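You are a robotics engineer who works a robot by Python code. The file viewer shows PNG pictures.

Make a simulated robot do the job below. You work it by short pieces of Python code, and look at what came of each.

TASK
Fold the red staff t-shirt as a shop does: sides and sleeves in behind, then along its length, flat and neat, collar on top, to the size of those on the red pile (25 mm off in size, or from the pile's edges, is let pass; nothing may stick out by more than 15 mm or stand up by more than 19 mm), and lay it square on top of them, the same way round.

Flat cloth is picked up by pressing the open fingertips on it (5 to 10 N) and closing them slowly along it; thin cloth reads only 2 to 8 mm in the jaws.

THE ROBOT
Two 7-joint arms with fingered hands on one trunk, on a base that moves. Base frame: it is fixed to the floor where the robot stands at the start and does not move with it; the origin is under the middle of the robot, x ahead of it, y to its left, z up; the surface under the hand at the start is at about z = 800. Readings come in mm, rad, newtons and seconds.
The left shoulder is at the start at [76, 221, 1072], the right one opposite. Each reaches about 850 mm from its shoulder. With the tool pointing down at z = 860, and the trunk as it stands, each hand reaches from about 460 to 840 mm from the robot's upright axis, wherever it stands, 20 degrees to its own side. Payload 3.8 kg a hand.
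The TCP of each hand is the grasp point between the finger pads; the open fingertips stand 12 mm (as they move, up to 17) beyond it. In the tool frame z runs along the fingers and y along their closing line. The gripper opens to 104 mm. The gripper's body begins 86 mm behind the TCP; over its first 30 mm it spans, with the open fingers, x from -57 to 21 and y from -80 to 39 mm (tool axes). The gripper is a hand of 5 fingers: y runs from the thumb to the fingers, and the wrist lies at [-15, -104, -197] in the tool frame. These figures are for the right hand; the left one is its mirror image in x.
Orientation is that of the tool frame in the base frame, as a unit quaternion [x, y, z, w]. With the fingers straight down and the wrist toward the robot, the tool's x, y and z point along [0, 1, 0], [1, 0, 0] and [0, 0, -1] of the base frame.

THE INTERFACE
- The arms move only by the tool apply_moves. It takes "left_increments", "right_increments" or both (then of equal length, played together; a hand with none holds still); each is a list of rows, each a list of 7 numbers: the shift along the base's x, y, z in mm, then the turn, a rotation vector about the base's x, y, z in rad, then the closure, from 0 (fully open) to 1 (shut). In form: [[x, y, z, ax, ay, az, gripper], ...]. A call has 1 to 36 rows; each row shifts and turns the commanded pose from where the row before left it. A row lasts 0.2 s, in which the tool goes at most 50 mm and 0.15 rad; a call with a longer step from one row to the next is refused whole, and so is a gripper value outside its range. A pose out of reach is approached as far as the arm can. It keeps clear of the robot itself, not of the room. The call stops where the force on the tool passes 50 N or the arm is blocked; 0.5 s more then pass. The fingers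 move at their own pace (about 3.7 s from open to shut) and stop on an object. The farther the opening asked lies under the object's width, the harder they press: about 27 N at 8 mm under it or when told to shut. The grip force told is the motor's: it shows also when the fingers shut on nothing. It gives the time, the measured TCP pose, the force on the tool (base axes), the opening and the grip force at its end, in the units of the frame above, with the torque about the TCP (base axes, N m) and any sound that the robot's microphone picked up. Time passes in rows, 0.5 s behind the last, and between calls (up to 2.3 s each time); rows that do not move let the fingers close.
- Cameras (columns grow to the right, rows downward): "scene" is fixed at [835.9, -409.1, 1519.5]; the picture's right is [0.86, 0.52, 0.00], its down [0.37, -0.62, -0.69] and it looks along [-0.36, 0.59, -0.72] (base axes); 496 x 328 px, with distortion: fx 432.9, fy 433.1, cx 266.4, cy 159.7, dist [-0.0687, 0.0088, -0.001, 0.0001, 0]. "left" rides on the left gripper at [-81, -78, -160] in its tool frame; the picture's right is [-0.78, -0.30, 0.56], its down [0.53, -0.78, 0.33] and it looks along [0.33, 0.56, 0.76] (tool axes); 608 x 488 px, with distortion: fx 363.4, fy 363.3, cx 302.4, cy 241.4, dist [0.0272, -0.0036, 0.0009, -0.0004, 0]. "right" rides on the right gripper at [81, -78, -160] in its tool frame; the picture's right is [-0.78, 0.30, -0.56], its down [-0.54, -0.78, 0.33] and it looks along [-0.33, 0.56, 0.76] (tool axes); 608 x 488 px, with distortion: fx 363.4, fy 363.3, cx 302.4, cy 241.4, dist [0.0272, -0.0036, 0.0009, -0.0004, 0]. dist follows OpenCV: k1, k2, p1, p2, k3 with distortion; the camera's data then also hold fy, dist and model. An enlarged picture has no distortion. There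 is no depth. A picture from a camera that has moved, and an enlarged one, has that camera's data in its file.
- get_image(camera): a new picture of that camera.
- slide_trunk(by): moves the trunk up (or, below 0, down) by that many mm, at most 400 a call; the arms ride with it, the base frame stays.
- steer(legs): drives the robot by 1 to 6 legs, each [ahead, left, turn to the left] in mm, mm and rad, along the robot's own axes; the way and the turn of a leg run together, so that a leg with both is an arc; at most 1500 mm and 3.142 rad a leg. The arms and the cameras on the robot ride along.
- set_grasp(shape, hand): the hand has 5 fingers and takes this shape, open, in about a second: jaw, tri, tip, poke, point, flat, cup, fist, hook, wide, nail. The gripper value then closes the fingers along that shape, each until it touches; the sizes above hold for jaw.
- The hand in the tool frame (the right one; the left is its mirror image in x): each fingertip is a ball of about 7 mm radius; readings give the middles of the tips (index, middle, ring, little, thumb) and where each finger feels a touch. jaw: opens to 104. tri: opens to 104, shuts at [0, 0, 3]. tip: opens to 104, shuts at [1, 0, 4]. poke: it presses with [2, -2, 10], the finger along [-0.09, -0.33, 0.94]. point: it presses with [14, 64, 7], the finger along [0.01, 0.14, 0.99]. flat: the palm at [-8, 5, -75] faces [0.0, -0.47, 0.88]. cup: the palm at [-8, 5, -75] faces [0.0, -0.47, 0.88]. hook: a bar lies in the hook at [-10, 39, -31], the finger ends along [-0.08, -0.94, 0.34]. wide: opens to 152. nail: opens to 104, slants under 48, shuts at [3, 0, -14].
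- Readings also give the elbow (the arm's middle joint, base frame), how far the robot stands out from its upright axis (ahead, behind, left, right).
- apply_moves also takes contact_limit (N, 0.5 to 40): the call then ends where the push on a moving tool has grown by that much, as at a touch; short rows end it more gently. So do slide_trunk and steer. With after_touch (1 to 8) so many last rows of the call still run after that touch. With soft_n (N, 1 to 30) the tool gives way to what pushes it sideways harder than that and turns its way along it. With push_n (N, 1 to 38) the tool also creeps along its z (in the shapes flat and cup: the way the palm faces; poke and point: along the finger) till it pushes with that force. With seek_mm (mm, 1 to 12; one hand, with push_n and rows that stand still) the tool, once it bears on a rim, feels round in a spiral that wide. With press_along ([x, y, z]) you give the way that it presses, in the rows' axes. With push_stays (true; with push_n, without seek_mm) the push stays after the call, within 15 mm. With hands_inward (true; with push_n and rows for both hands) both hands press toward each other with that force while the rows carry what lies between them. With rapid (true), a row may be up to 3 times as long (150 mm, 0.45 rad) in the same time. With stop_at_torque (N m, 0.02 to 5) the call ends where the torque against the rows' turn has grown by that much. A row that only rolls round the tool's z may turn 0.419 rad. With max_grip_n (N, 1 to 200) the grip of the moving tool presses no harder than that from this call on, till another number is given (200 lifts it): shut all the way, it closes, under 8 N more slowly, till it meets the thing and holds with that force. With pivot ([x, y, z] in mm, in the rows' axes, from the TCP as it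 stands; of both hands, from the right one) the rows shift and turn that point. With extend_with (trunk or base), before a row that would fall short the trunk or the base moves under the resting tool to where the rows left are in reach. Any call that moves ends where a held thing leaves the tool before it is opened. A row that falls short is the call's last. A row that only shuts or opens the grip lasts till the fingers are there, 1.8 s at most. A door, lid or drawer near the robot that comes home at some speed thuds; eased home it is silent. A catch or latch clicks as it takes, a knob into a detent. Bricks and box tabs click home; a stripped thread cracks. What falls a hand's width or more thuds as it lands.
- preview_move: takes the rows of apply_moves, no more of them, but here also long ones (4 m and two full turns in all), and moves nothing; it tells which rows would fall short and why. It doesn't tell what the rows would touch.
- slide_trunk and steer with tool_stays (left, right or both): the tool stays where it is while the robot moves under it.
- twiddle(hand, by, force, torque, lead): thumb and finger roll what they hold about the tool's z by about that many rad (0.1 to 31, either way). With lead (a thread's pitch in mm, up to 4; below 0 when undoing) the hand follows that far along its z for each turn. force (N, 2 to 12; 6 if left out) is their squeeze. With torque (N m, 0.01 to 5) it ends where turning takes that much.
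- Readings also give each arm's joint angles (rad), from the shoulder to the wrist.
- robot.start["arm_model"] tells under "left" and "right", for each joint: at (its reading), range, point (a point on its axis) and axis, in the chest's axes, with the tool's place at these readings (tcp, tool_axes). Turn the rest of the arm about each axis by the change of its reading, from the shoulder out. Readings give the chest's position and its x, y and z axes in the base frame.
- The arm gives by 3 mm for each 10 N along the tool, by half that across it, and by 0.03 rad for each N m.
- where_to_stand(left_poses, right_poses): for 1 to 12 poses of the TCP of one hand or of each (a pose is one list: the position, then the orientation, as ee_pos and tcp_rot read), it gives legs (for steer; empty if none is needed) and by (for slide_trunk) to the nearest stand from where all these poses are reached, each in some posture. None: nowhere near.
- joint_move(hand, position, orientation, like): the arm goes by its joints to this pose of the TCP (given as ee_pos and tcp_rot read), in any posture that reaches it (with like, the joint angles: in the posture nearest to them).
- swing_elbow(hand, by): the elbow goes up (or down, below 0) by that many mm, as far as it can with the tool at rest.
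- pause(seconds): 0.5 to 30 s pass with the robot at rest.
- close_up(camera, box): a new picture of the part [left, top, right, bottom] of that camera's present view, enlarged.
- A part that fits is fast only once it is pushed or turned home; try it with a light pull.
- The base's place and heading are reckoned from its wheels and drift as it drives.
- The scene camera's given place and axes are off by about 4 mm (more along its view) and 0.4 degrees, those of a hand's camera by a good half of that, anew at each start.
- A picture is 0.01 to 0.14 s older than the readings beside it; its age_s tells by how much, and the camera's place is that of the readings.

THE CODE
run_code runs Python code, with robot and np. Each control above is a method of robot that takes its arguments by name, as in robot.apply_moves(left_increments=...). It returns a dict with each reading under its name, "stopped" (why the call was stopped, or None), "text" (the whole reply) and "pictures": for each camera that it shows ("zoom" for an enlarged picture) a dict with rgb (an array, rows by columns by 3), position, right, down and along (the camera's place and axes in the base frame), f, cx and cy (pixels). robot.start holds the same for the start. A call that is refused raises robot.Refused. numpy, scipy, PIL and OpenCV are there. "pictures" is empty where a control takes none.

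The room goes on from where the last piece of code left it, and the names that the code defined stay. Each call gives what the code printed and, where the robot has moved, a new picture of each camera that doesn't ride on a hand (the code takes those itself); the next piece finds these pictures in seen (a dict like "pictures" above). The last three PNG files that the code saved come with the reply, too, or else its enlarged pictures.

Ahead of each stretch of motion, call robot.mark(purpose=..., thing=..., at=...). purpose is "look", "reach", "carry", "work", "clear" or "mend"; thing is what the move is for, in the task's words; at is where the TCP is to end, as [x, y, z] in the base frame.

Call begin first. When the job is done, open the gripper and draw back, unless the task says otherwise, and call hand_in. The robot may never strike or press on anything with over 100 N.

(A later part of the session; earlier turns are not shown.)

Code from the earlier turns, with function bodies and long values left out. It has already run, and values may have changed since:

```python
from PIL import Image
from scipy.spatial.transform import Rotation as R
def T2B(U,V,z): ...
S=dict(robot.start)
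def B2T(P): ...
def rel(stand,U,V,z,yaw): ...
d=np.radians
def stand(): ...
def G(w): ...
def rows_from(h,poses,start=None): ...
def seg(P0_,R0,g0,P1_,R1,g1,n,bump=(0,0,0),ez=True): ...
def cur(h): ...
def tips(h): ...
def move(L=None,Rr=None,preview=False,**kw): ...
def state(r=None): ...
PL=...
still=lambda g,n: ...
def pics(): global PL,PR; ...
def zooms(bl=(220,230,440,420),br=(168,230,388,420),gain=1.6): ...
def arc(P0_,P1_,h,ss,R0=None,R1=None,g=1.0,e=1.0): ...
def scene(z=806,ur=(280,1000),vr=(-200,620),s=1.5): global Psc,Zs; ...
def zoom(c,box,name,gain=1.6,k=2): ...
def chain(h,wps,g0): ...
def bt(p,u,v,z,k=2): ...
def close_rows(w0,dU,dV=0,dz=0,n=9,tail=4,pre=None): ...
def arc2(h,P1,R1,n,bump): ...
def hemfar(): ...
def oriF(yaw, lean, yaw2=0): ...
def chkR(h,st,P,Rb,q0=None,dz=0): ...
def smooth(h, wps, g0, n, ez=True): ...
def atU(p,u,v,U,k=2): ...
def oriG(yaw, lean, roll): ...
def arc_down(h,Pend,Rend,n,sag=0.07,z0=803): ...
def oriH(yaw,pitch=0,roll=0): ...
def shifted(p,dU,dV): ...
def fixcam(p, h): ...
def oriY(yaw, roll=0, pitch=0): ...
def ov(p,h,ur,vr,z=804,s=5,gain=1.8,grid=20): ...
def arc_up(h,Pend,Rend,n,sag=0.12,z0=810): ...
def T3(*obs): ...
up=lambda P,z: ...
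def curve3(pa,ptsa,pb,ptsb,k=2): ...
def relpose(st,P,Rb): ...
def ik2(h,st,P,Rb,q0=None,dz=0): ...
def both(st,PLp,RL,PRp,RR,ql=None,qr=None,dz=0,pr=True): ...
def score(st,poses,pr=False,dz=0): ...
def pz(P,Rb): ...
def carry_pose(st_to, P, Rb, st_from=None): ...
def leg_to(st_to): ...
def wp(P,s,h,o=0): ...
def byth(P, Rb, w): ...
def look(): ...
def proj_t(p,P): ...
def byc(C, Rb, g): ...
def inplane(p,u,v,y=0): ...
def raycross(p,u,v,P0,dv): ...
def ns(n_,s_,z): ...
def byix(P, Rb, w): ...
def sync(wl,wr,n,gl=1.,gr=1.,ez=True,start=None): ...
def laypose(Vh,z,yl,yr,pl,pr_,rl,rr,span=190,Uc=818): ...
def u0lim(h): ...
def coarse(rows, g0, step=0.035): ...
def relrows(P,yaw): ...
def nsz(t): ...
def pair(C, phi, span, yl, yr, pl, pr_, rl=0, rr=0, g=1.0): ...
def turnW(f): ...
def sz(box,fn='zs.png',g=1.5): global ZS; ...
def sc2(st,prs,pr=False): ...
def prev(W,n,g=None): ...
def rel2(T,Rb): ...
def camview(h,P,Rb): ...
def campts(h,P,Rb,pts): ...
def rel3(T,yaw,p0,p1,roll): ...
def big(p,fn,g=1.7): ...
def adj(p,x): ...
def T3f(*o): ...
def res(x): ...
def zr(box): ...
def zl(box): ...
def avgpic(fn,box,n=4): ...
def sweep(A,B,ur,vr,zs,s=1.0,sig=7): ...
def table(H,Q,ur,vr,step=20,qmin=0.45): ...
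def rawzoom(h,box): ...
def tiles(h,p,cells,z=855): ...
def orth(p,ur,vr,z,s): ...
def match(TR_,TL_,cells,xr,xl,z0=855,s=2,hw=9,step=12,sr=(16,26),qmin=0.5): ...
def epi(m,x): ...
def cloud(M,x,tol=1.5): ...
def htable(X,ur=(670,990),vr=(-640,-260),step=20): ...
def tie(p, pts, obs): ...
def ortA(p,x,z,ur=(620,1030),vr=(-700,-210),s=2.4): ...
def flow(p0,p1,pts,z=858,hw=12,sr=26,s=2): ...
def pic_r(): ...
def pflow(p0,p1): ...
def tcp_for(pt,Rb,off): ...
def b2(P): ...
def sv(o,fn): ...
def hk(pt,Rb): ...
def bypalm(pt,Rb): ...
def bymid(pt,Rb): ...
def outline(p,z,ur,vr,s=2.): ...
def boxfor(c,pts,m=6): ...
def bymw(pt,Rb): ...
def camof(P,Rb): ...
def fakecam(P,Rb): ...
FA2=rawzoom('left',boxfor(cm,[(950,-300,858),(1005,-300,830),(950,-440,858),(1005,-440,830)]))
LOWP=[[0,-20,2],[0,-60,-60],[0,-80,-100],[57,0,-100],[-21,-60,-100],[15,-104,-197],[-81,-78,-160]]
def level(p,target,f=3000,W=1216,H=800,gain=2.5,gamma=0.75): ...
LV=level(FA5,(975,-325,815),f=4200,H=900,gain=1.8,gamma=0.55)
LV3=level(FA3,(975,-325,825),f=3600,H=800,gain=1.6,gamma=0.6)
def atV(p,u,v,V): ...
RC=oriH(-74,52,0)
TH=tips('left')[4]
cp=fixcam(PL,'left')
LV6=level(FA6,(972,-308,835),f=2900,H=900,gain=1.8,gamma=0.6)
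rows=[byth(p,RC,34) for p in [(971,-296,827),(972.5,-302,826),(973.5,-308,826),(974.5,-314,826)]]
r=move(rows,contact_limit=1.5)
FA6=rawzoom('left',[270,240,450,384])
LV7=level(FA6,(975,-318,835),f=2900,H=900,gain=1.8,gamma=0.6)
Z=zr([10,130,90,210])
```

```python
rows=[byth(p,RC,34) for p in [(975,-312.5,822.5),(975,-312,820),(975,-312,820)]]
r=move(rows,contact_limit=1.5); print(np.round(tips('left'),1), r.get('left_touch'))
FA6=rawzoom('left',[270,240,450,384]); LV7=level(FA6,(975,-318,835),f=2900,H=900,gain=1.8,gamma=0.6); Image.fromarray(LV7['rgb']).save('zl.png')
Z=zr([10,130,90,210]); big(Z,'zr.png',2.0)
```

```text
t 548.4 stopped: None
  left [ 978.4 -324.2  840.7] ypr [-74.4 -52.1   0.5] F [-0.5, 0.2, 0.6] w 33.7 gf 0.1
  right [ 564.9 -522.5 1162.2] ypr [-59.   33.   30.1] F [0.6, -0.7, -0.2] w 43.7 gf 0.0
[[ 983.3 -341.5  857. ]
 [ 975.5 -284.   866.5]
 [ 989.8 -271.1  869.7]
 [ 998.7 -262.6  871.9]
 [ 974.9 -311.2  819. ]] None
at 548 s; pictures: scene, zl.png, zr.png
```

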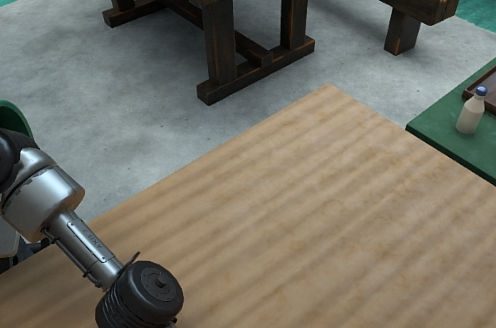

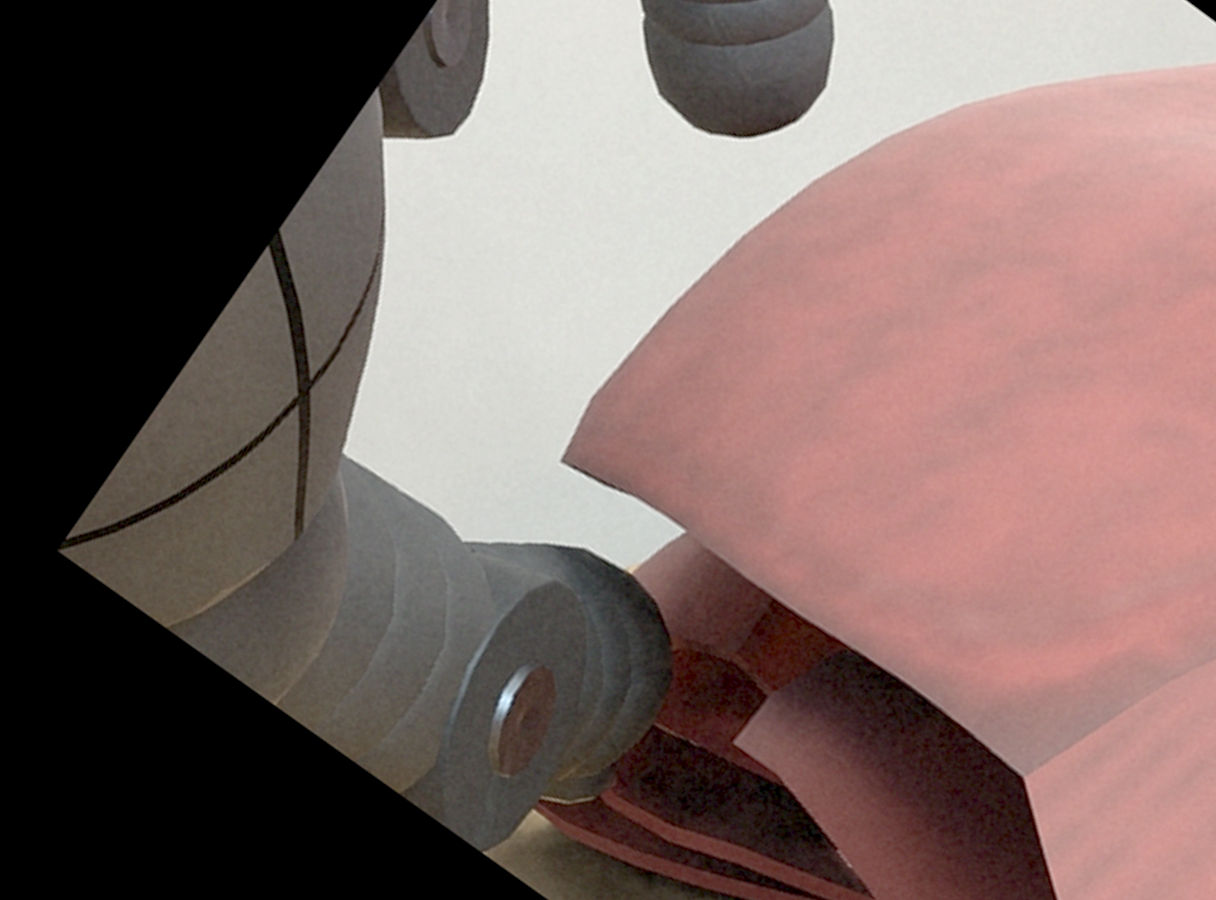

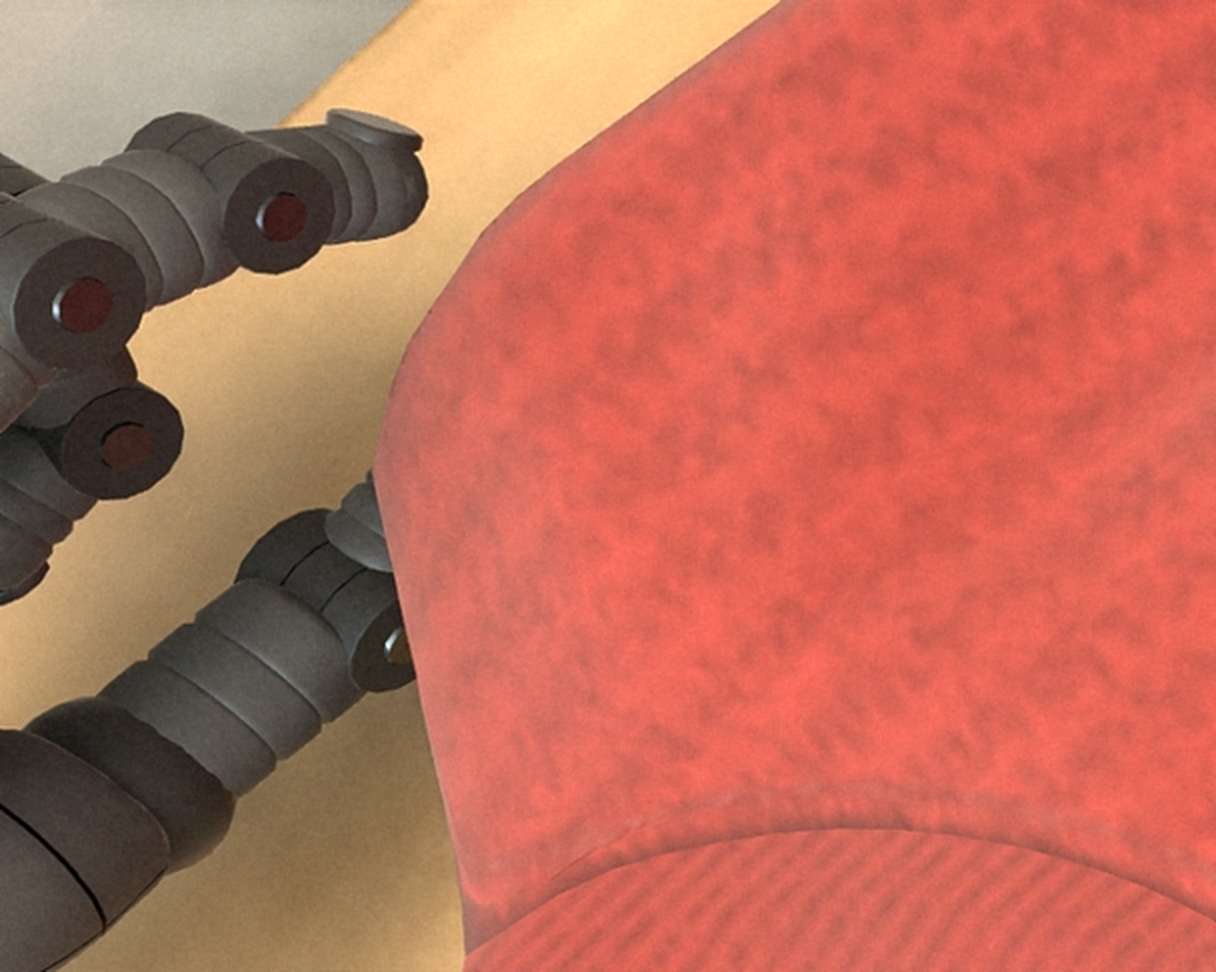

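```python
print(T3((LV7,562,460),(Z,376/2,450/2)))
rows=[byth(p,RC,34) for p in [(975.5,-313,817),(976,-317,816.5),(976.5,-321,817),(976.5,-322,820),(976,-321.5,826),(975,-321,833),(974.5,-321,839)]]
r=move(rows,contact_limit=1.5); print(np.round(tips('left'),1), r.get('left_touch'))
FA6=rawzoom('left',[270,240,450,384]); LV7=level(FA6,(975,-324,845),f=2900,H=900,gain=1.8,gamma=0.6); Image.fromarray(LV7['rgb']).save('zl.png')
Z=zr([10,130,90,210]); big(Z,'zr.png',2.0)
```

```text
(array([ 979.7, -314.9,  836.7]), array([3.5, 3.5]))
t 550.4 stopped: None
  left [ 977.9 -333.6  859.9] ypr [-74.2 -51.8   0.1] F [-0.3, 0.4, 0.4] w 33.7 gf 0.0
  right [ 564.9 -522.4 1162.2] ypr [-59.   33.   30.1] F [0.8, -0.6, -0.2] w 43.7 gf 0.1
[[ 982.8 -350.9  876.2]
 [ 975.2 -293.5  885.9]
 [ 989.5 -280.6  889. ]
 [ 998.4 -272.1  891.2]
 [ 974.3 -320.5  838.3]] None
at 551 s; pictures: scene, zl.png, zr.png
```

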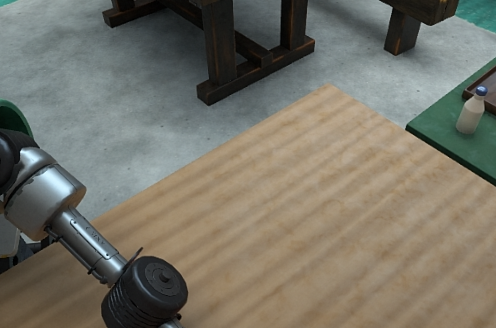

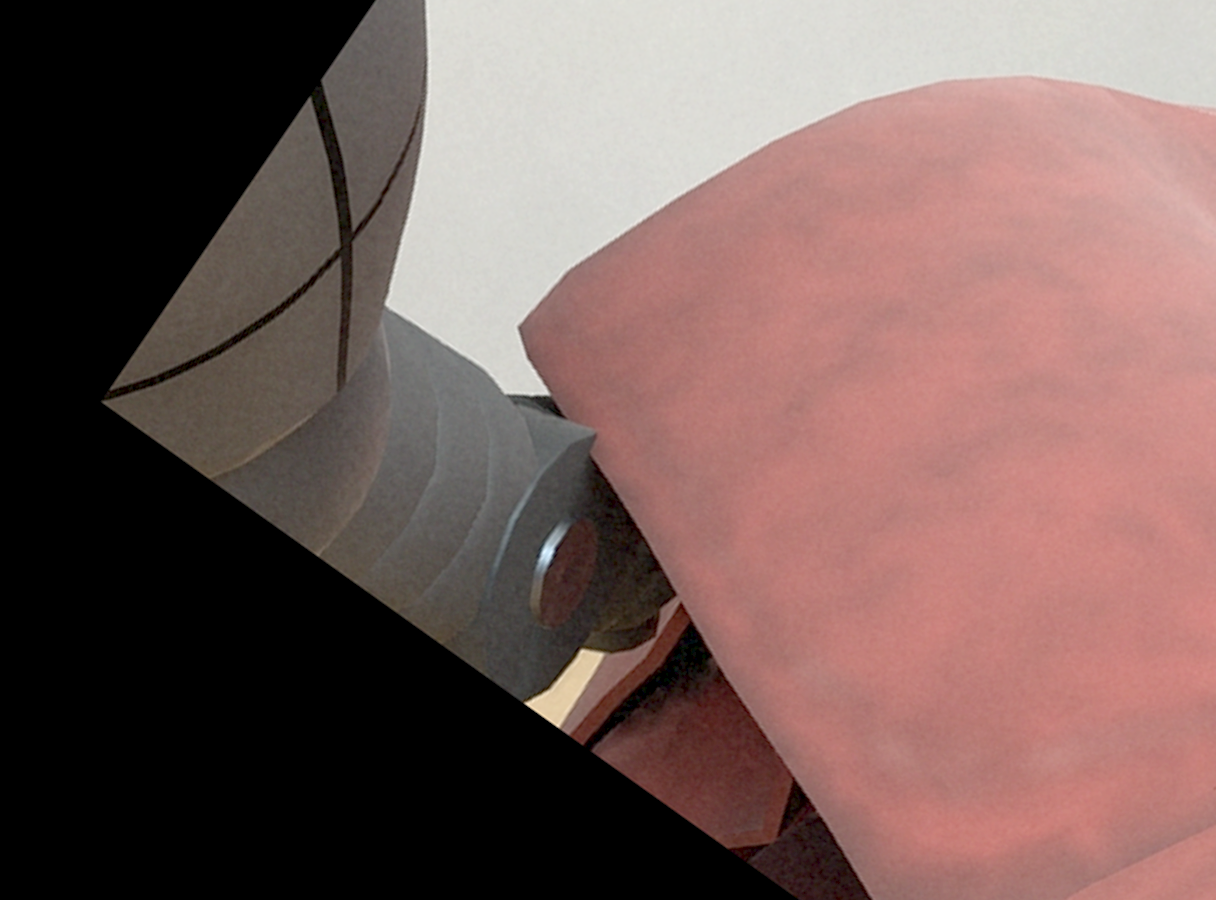

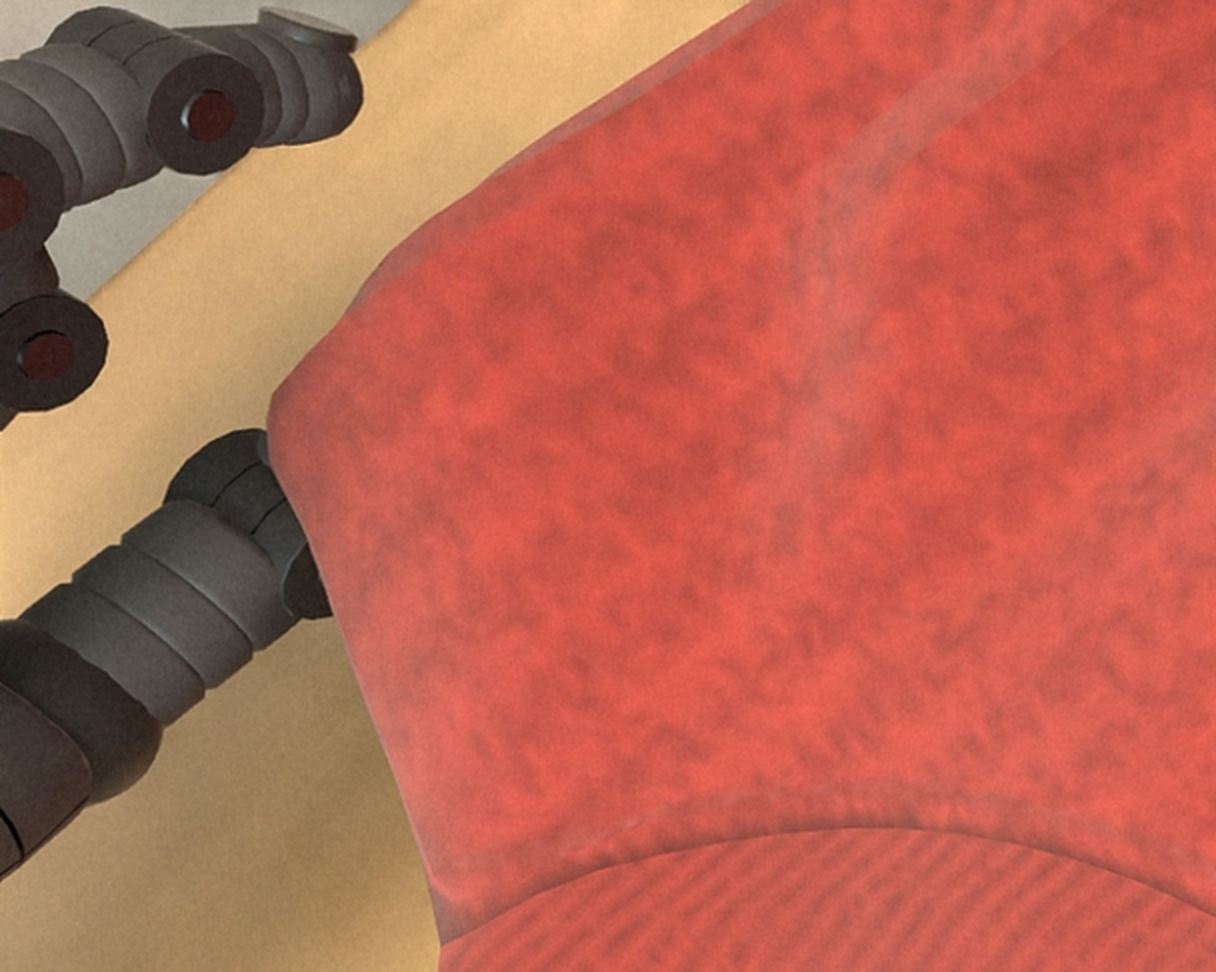

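```python
FA6=rawzoom('left',[280,300,420,412]); LV8=level(FA6,(978,-328,828),f=3800,H=950,gain=2.0,gamma=0.5); Image.fromarray(LV8['rgb']).save('zl.png')
pics(); big(PL,'l.png',2.2)
```

```text
at 551 s; pictures: zl.png, h.png, l.png
```

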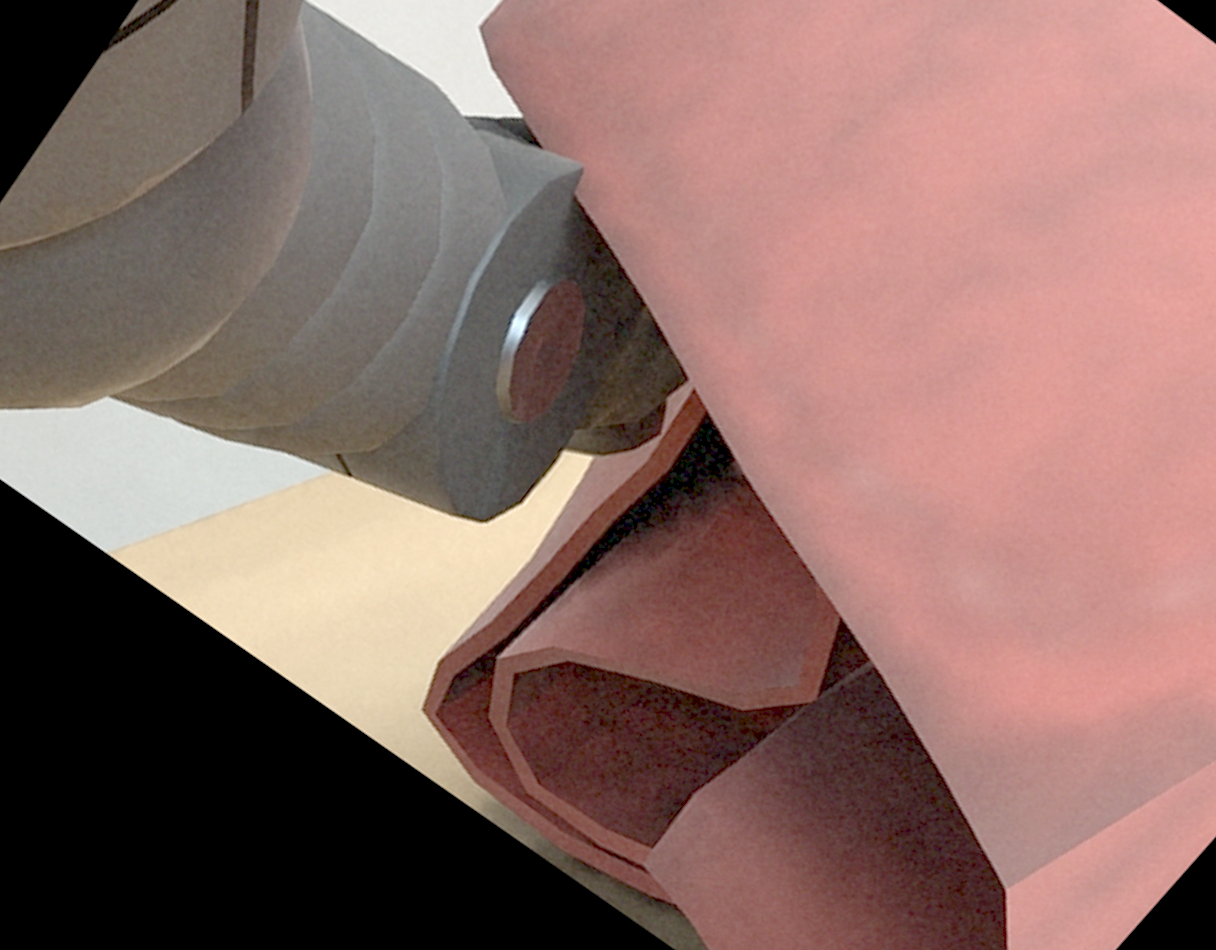

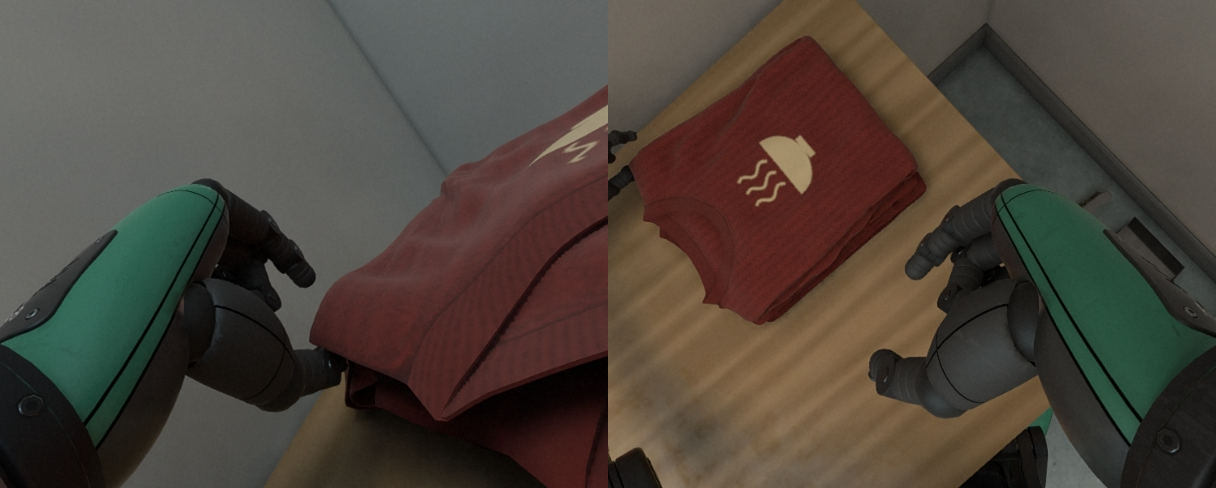

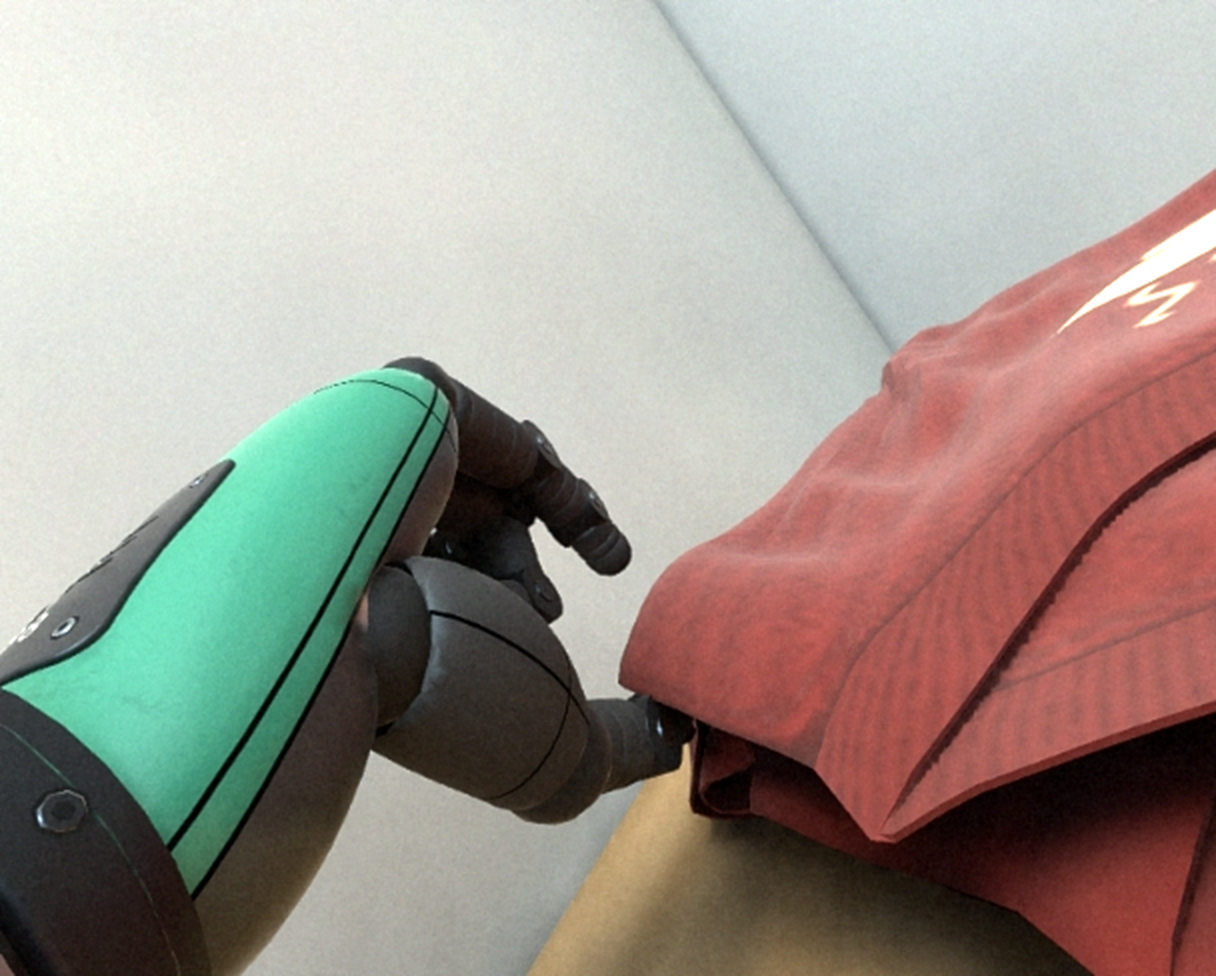

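```python
rows=[byth(p,RC,34) for p in [(975,-318,840),(975,-316,843),(974,-315.5,847)]]
r=move(rows,contact_limit=1.5); print(np.round(tips('left'),1), r.get('left_touch'))
FA6=rawzoom('left',[270,270,450,414]); LV8=level(FA6,(976,-322,840),f=3000,H=950,gain=2.0,gamma=0.5); Image.fromarray(LV8['rgb']).save('zl.png')
Z=zr([10,130,90,210]); big(Z,'zr.png',2.0)
```

```text
t 551.5 stopped: None
  left [ 978.1 -328.4  868.2] ypr [-73.6 -52.1  -0.5] F [-0.5, 0.0, 0.3] w 33.7 gf 0.0
  right [ 564.9 -522.4 1162.3] ypr [-59.   33.   30.1] F [0.7, -0.4, -0.2] w 43.7 gf 0.0
[[ 983.1 -345.6  884.5]
 [ 975.4 -288.1  893.9]
 [ 989.7 -275.2  896.9]
 [ 998.7 -266.7  899. ]
 [ 974.3 -315.5  846.5]] None
at 552 s; pictures: scene, zl.png, zr.png
```

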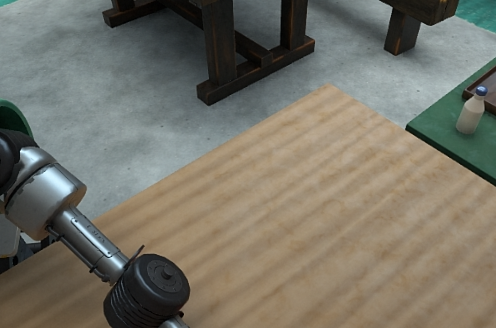

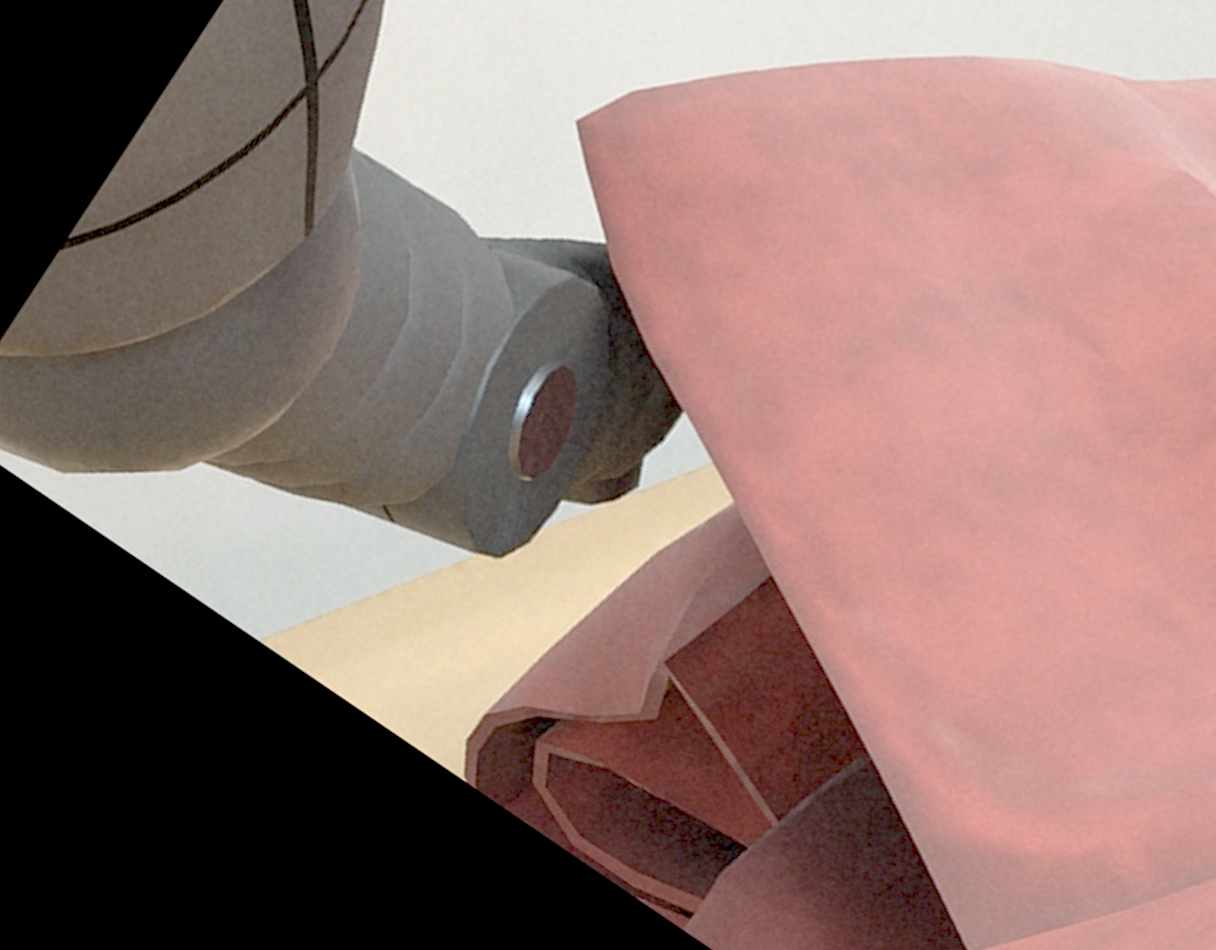

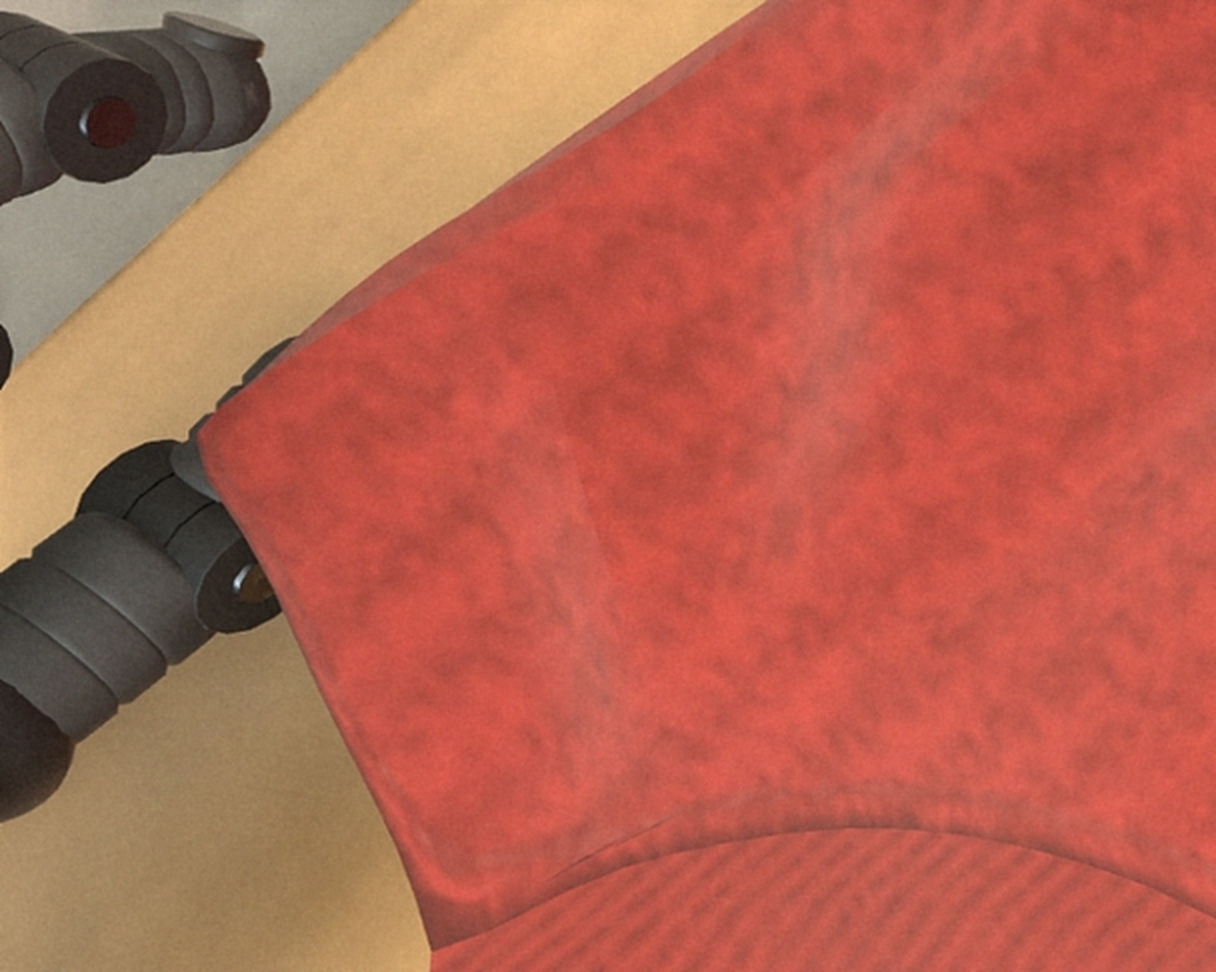

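```python
T_=tips('left')
print('index proj right',np.round(2*np.ravel(proj_t(Z,T_[0]))),'seen (215,100)')
print('thumb proj right',np.round(2*np.ravel(proj_t(Z,T_[4]))))
Zt=tie(Z,[T_[0]],[(215/2,100/2)]); print('thumb proj tied',np.round(2*np.ravel(proj_t(Zt,T_[4]))))
Lt=tie(LV8,[T_[4]],[(580,352)])
print('corner',T3((Lt,578,122),(Zt,199/2,435/2)),'thumb',T_[4])
```

```text
index proj right [248. 152.] seen (215,100)
thumb proj right [374. 468.]
shift [-4.7  2.4 -3.1]
thumb proj tied [344. 422.]
shift [ 0.3  1.7 -3.4]
corner (array([ 970.5, -309.9,  863.6]), array([1.2, 1.2])) thumb [ 974.34919046 -315.50176061  846.49642706]
at 552 s; pictures: none, as the robot has not moved
```

```python
RC2=oriH(-76,48,22)
rows=[byth(np.array([974.3,-315.5,846.5])+np.array([-6.5,-0.5,-1.5])*s,R.from_rotvec((RC2*RC.inv()).as_rotvec()*s)*RC,34) for s in np.linspace(0,1,6)[1:]]
print(move(rows,preview=True))
r=move(rows,contact_limit=1.5); T_=tips('left'); print(np.round(T_,1), r.get('left_touch'),S['left_joint angles'],np.round(B2T(S['left_elbow'])))
FA6=rawzoom('left',[270,260,450,404]); LV8=level(FA6,(968,-320,852),f=3000,H=950,gain=2.0,gamma=0.5); Image.fromarray(LV8['rgb']).save('zl.png')
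Z=zr([10,130,90,210]); big(Z,'zr.png',2.0)
```

```text
every row is in reach
t 553.3 stopped: None
  left [ 970.  -330.4  864.2] ypr [-75.8 -48.3  22. ] F [0.1, 0.1, 0.5] w 33.7 gf 0.0
  right [ 565.1 -522.4 1162.1] ypr [-59.   33.   30.1] F [0.8, -0.6, -0.2] w 43.7 gf 0.2
[[ 976.1 -348.1  879.5]
 [ 951.2 -296.4  892.4]
 [ 960.6 -281.   899.9]
 [ 966.2 -271.1  904.9]
 [ 967.4 -315.5  843.6]] None [0.588, 0.916, -0.15, 1.271, 2.313, -0.567, -1.656] [555. -17. 913.]
at 553 s; pictures: scene, zl.png, zr.png
```

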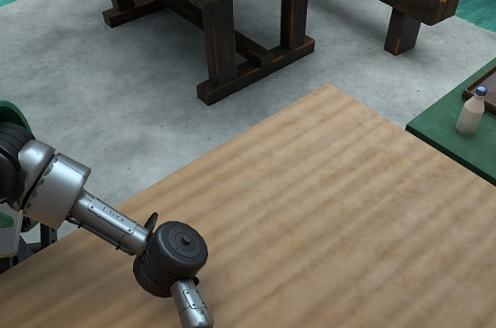

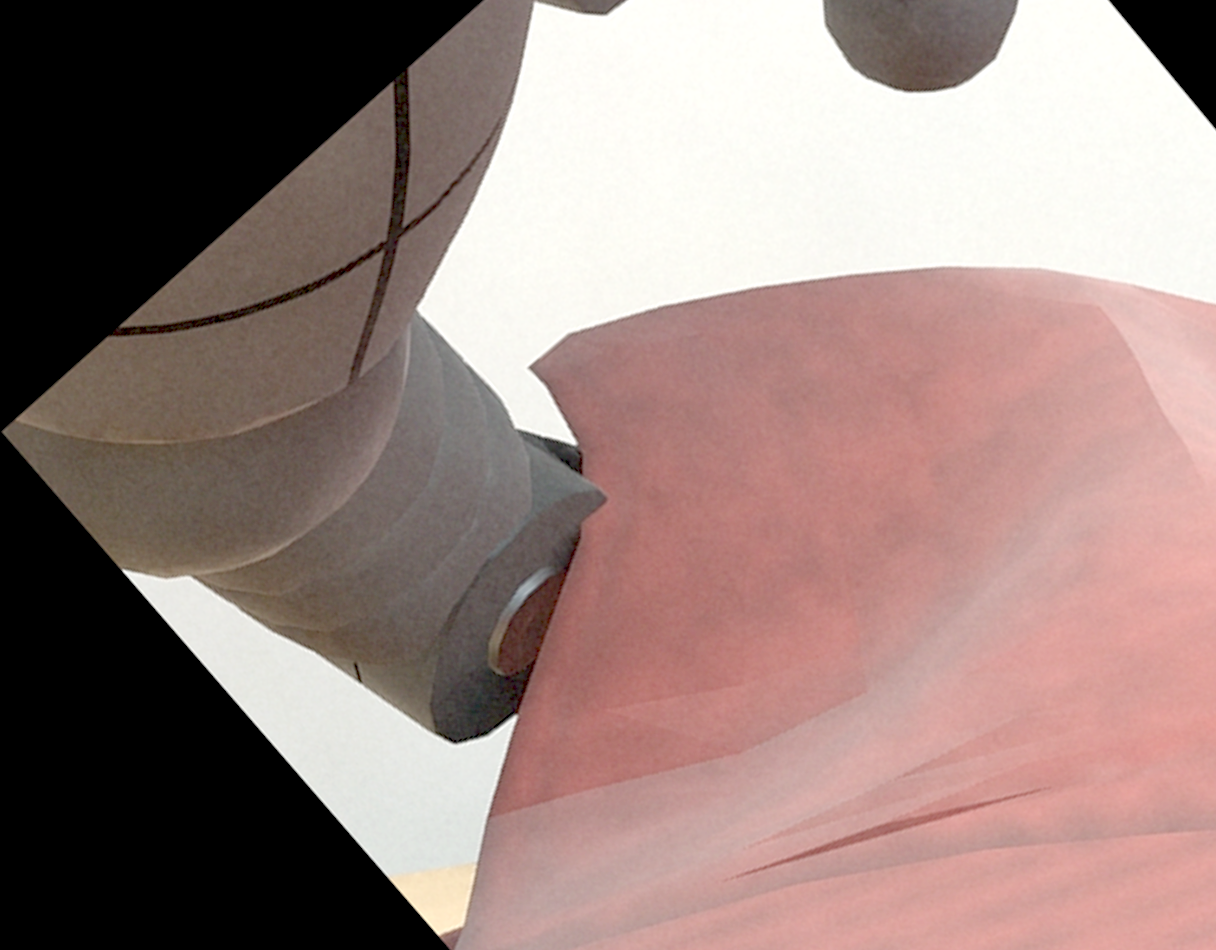

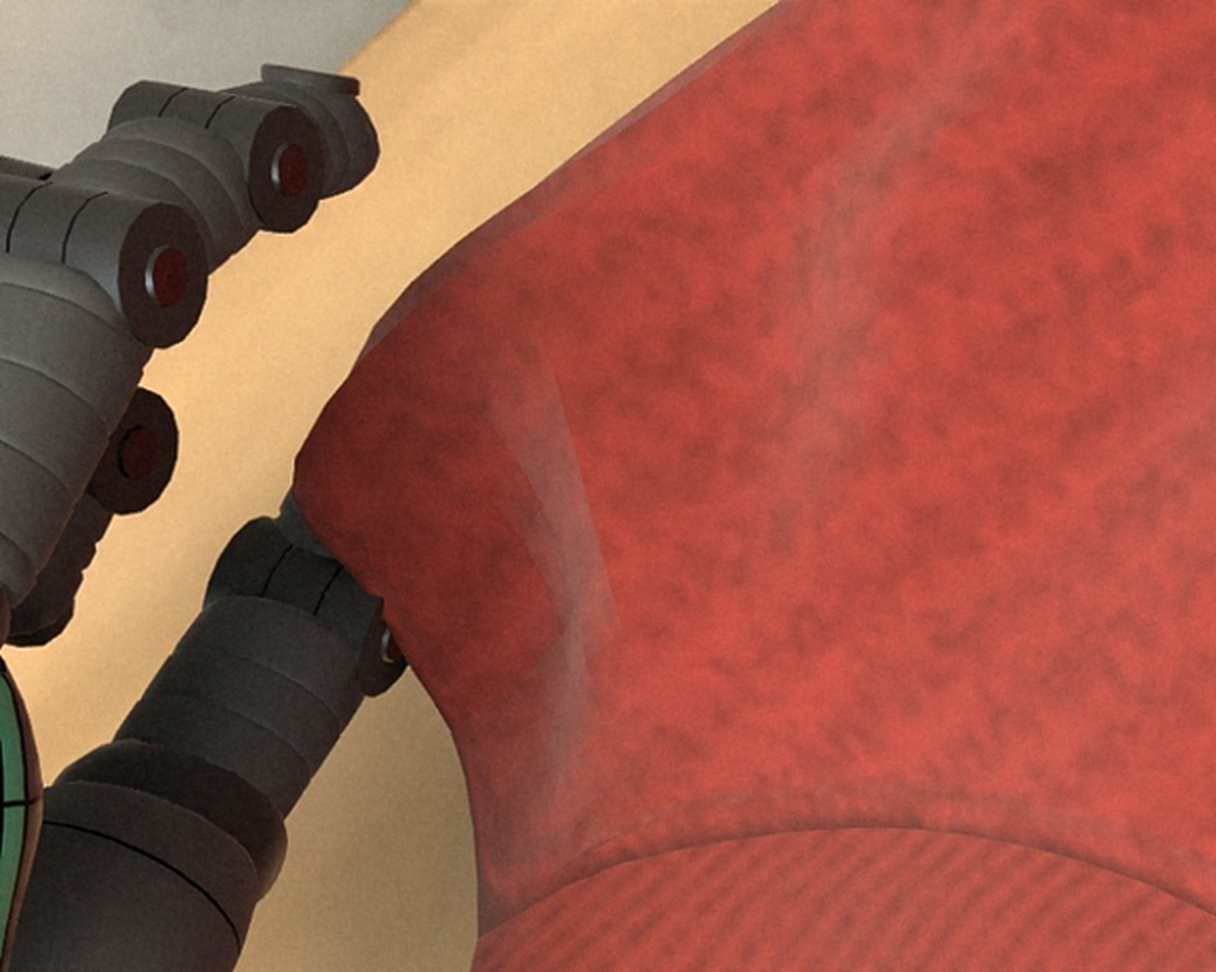

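```python
Zt=tie(Z,[T_[0]],[(322/2,140/2)]); Lt=tie(LV8,[T_[0]],[(920,-2)])
print('thumb proj',np.round(2*np.ravel(proj_t(Zt,T_[4]))),np.round(np.ravel(proj_t(Lt,T_[4]))))
print('corner',T3((Lt,529,368),(Zt,295/2,470/2)),'thumb',T_[4])
for s in (0.2,0.25,0.3,0.35,0.4):
    p=T_[4]+(T_[0]-T_[4])*s; print(s,np.round(p,1),np.round(2*np.ravel(proj_t(Zt,p))),np.round(np.ravel(proj_t(Lt,p))))
```

```text
shift [-4.4  3.8 -2.1]
shift [ 0.4  0.7 -2. ]
thumb proj [414. 464.] [563. 583.]
corner (array([ 965.2, -311.4,  858.2]), array([0.7, 0.7])) thumb [ 967.35702653 -315.48301302  843.59814832]
0.2 [ 969.1 -322.   850.8] [398. 402.] [639. 458.]
0.25 [ 969.5 -323.6  852.6] [392. 388.] [658. 427.]
0.3 [ 970.  -325.3  854.4] [388. 372.] [677. 397.]
0.35 [ 970.4 -326.9  856.2] [384. 356.] [695. 367.]
0.4 [ 970.8 -328.5  858. ] [380. 340.] [713. 337.]
at 553 s; pictures: none, as the robot has not moved
```

```python
VAX=T2B(0,1,0)
def wroll(Rb,deg): return R.from_rotvec(VAX*d(-deg))*Rb
TH=tips('left')[4]
for base,wr in [((-76,48,22),25),((-78,45,10),28),((-80,42,10),28),((-84,40,10),25)]:
    Rb=wroll(oriH(*base),wr); P=byth(TH,Rb,34)[0]; s=ik2('left',stand(),P,Rb,q0=np.array(S['left_joint angles']))
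    print(base,wr,'y',np.round(B2T(Rb.apply([0,1,0])),2),'e %.1f m %.2f j%d'%(s['e'],s['m'],s['j']),'elbow z',round(s['elbow'][2]),np.round([P+B2T(Rb.apply(f)) for f in LOWP]).astype(int).tolist())
    print(move([byth(TH,Rb,34)],preview=True)[:200])
```

```text
(-76, 48, 22) 25 y [-0.17 -0.65  0.74] e 0.0 m 0.85 j7 elbow z 839 [[966, -318, 847], [927, -256, 838], [901, -220, 837], [924, -244, 929], [884, -244, 840], [842, -141, 861], [803, -227, 812]]
every row is in reach
(-78, 45, 10) 28 y [-0.2  -0.69  0.69] e 0.0 m 0.83 j5 elbow z 874 [[966, -318, 847], [937, -251, 848], [917, -211, 853], [944, -248, 940], [896, -232, 855], [874, -127, 890], [818, -200, 838]]
every row is in reach
(-80, 42, 10) 28 y [-0.2  -0.73  0.65] e 0.0 m 0.84 j5 elbow z 882 [[966, -318, 847], [937, -251, 852], [917, -211, 860], [946, -254, 944], [897, -232, 861], [876, -130, 902], [818, -199, 847]]
every row is in reach
(-84, 40, 10) 25 y [-0.2  -0.76  0.62] e 0.0 m 0.84 j5 elbow z 901 [[966, -319, 847], [941, -250, 858], [924, -211, 869], [954, -259, 949], [902, -230, 870], [889, -130, 919], [825, -193, 862]]
every row is in reach
at 553 s; pictures: scene
```

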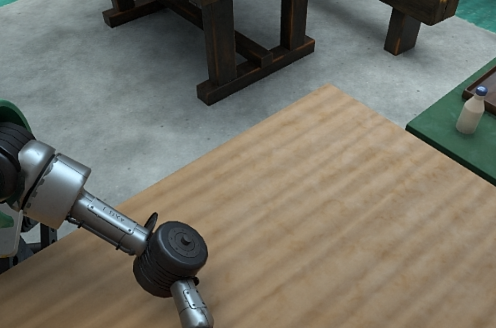

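```python
RC3=oriH(-78,47,6)
path=[((970,-315.5,840),.25),((973.5,-315,835),.5),((975,-314,828),.75),((975,-313,822),1),((973,-313,820),1),((972,-313.5,820),1)]
rows=[byth(p,R.from_rotvec((RC3*RC2.inv()).as_rotvec()*s)*RC2,34) for p,s in path]
print(move(rows,preview=True))
r=move(rows,contact_limit=1.5); T_=tips('left'); print(np.round(T_,1), r.get('left_touch'),np.round(B2T(S['left_elbow'])))
FA6=rawzoom('left',[270,240,450,384]); LV8=level(FA6,(975,-320,835),f=2900,H=950,gain=2.0,gamma=0.5); Image.fromarray(LV8['rgb']).save('zl.png')
Z=zr([10,130,90,210]); big(Z,'zr.png',2.0)
```

```text
every row is in reach
t 555.0 stopped: None
  left [ 975.4 -327.7  840.3] ypr [-78.7 -46.9   6.8] F [-0.3, 0.2, 0.6] w 33.7 gf 0.2
  right [ 564.8 -522.2 1162.4] ypr [-59.   33.   30.1] F [0.9, -0.4, -0.1] w 43.7 gf 0.0
[[ 979.7 -346.5  855. ]
 [ 970.8 -290.4  870. ]
 [ 984.8 -277.8  875.2]
 [ 993.5 -269.5  878.7]
 [ 972.8 -312.5  819.9]] None [601. -77. 940.]
at 555 s; pictures: scene, zl.png, zr.png
```

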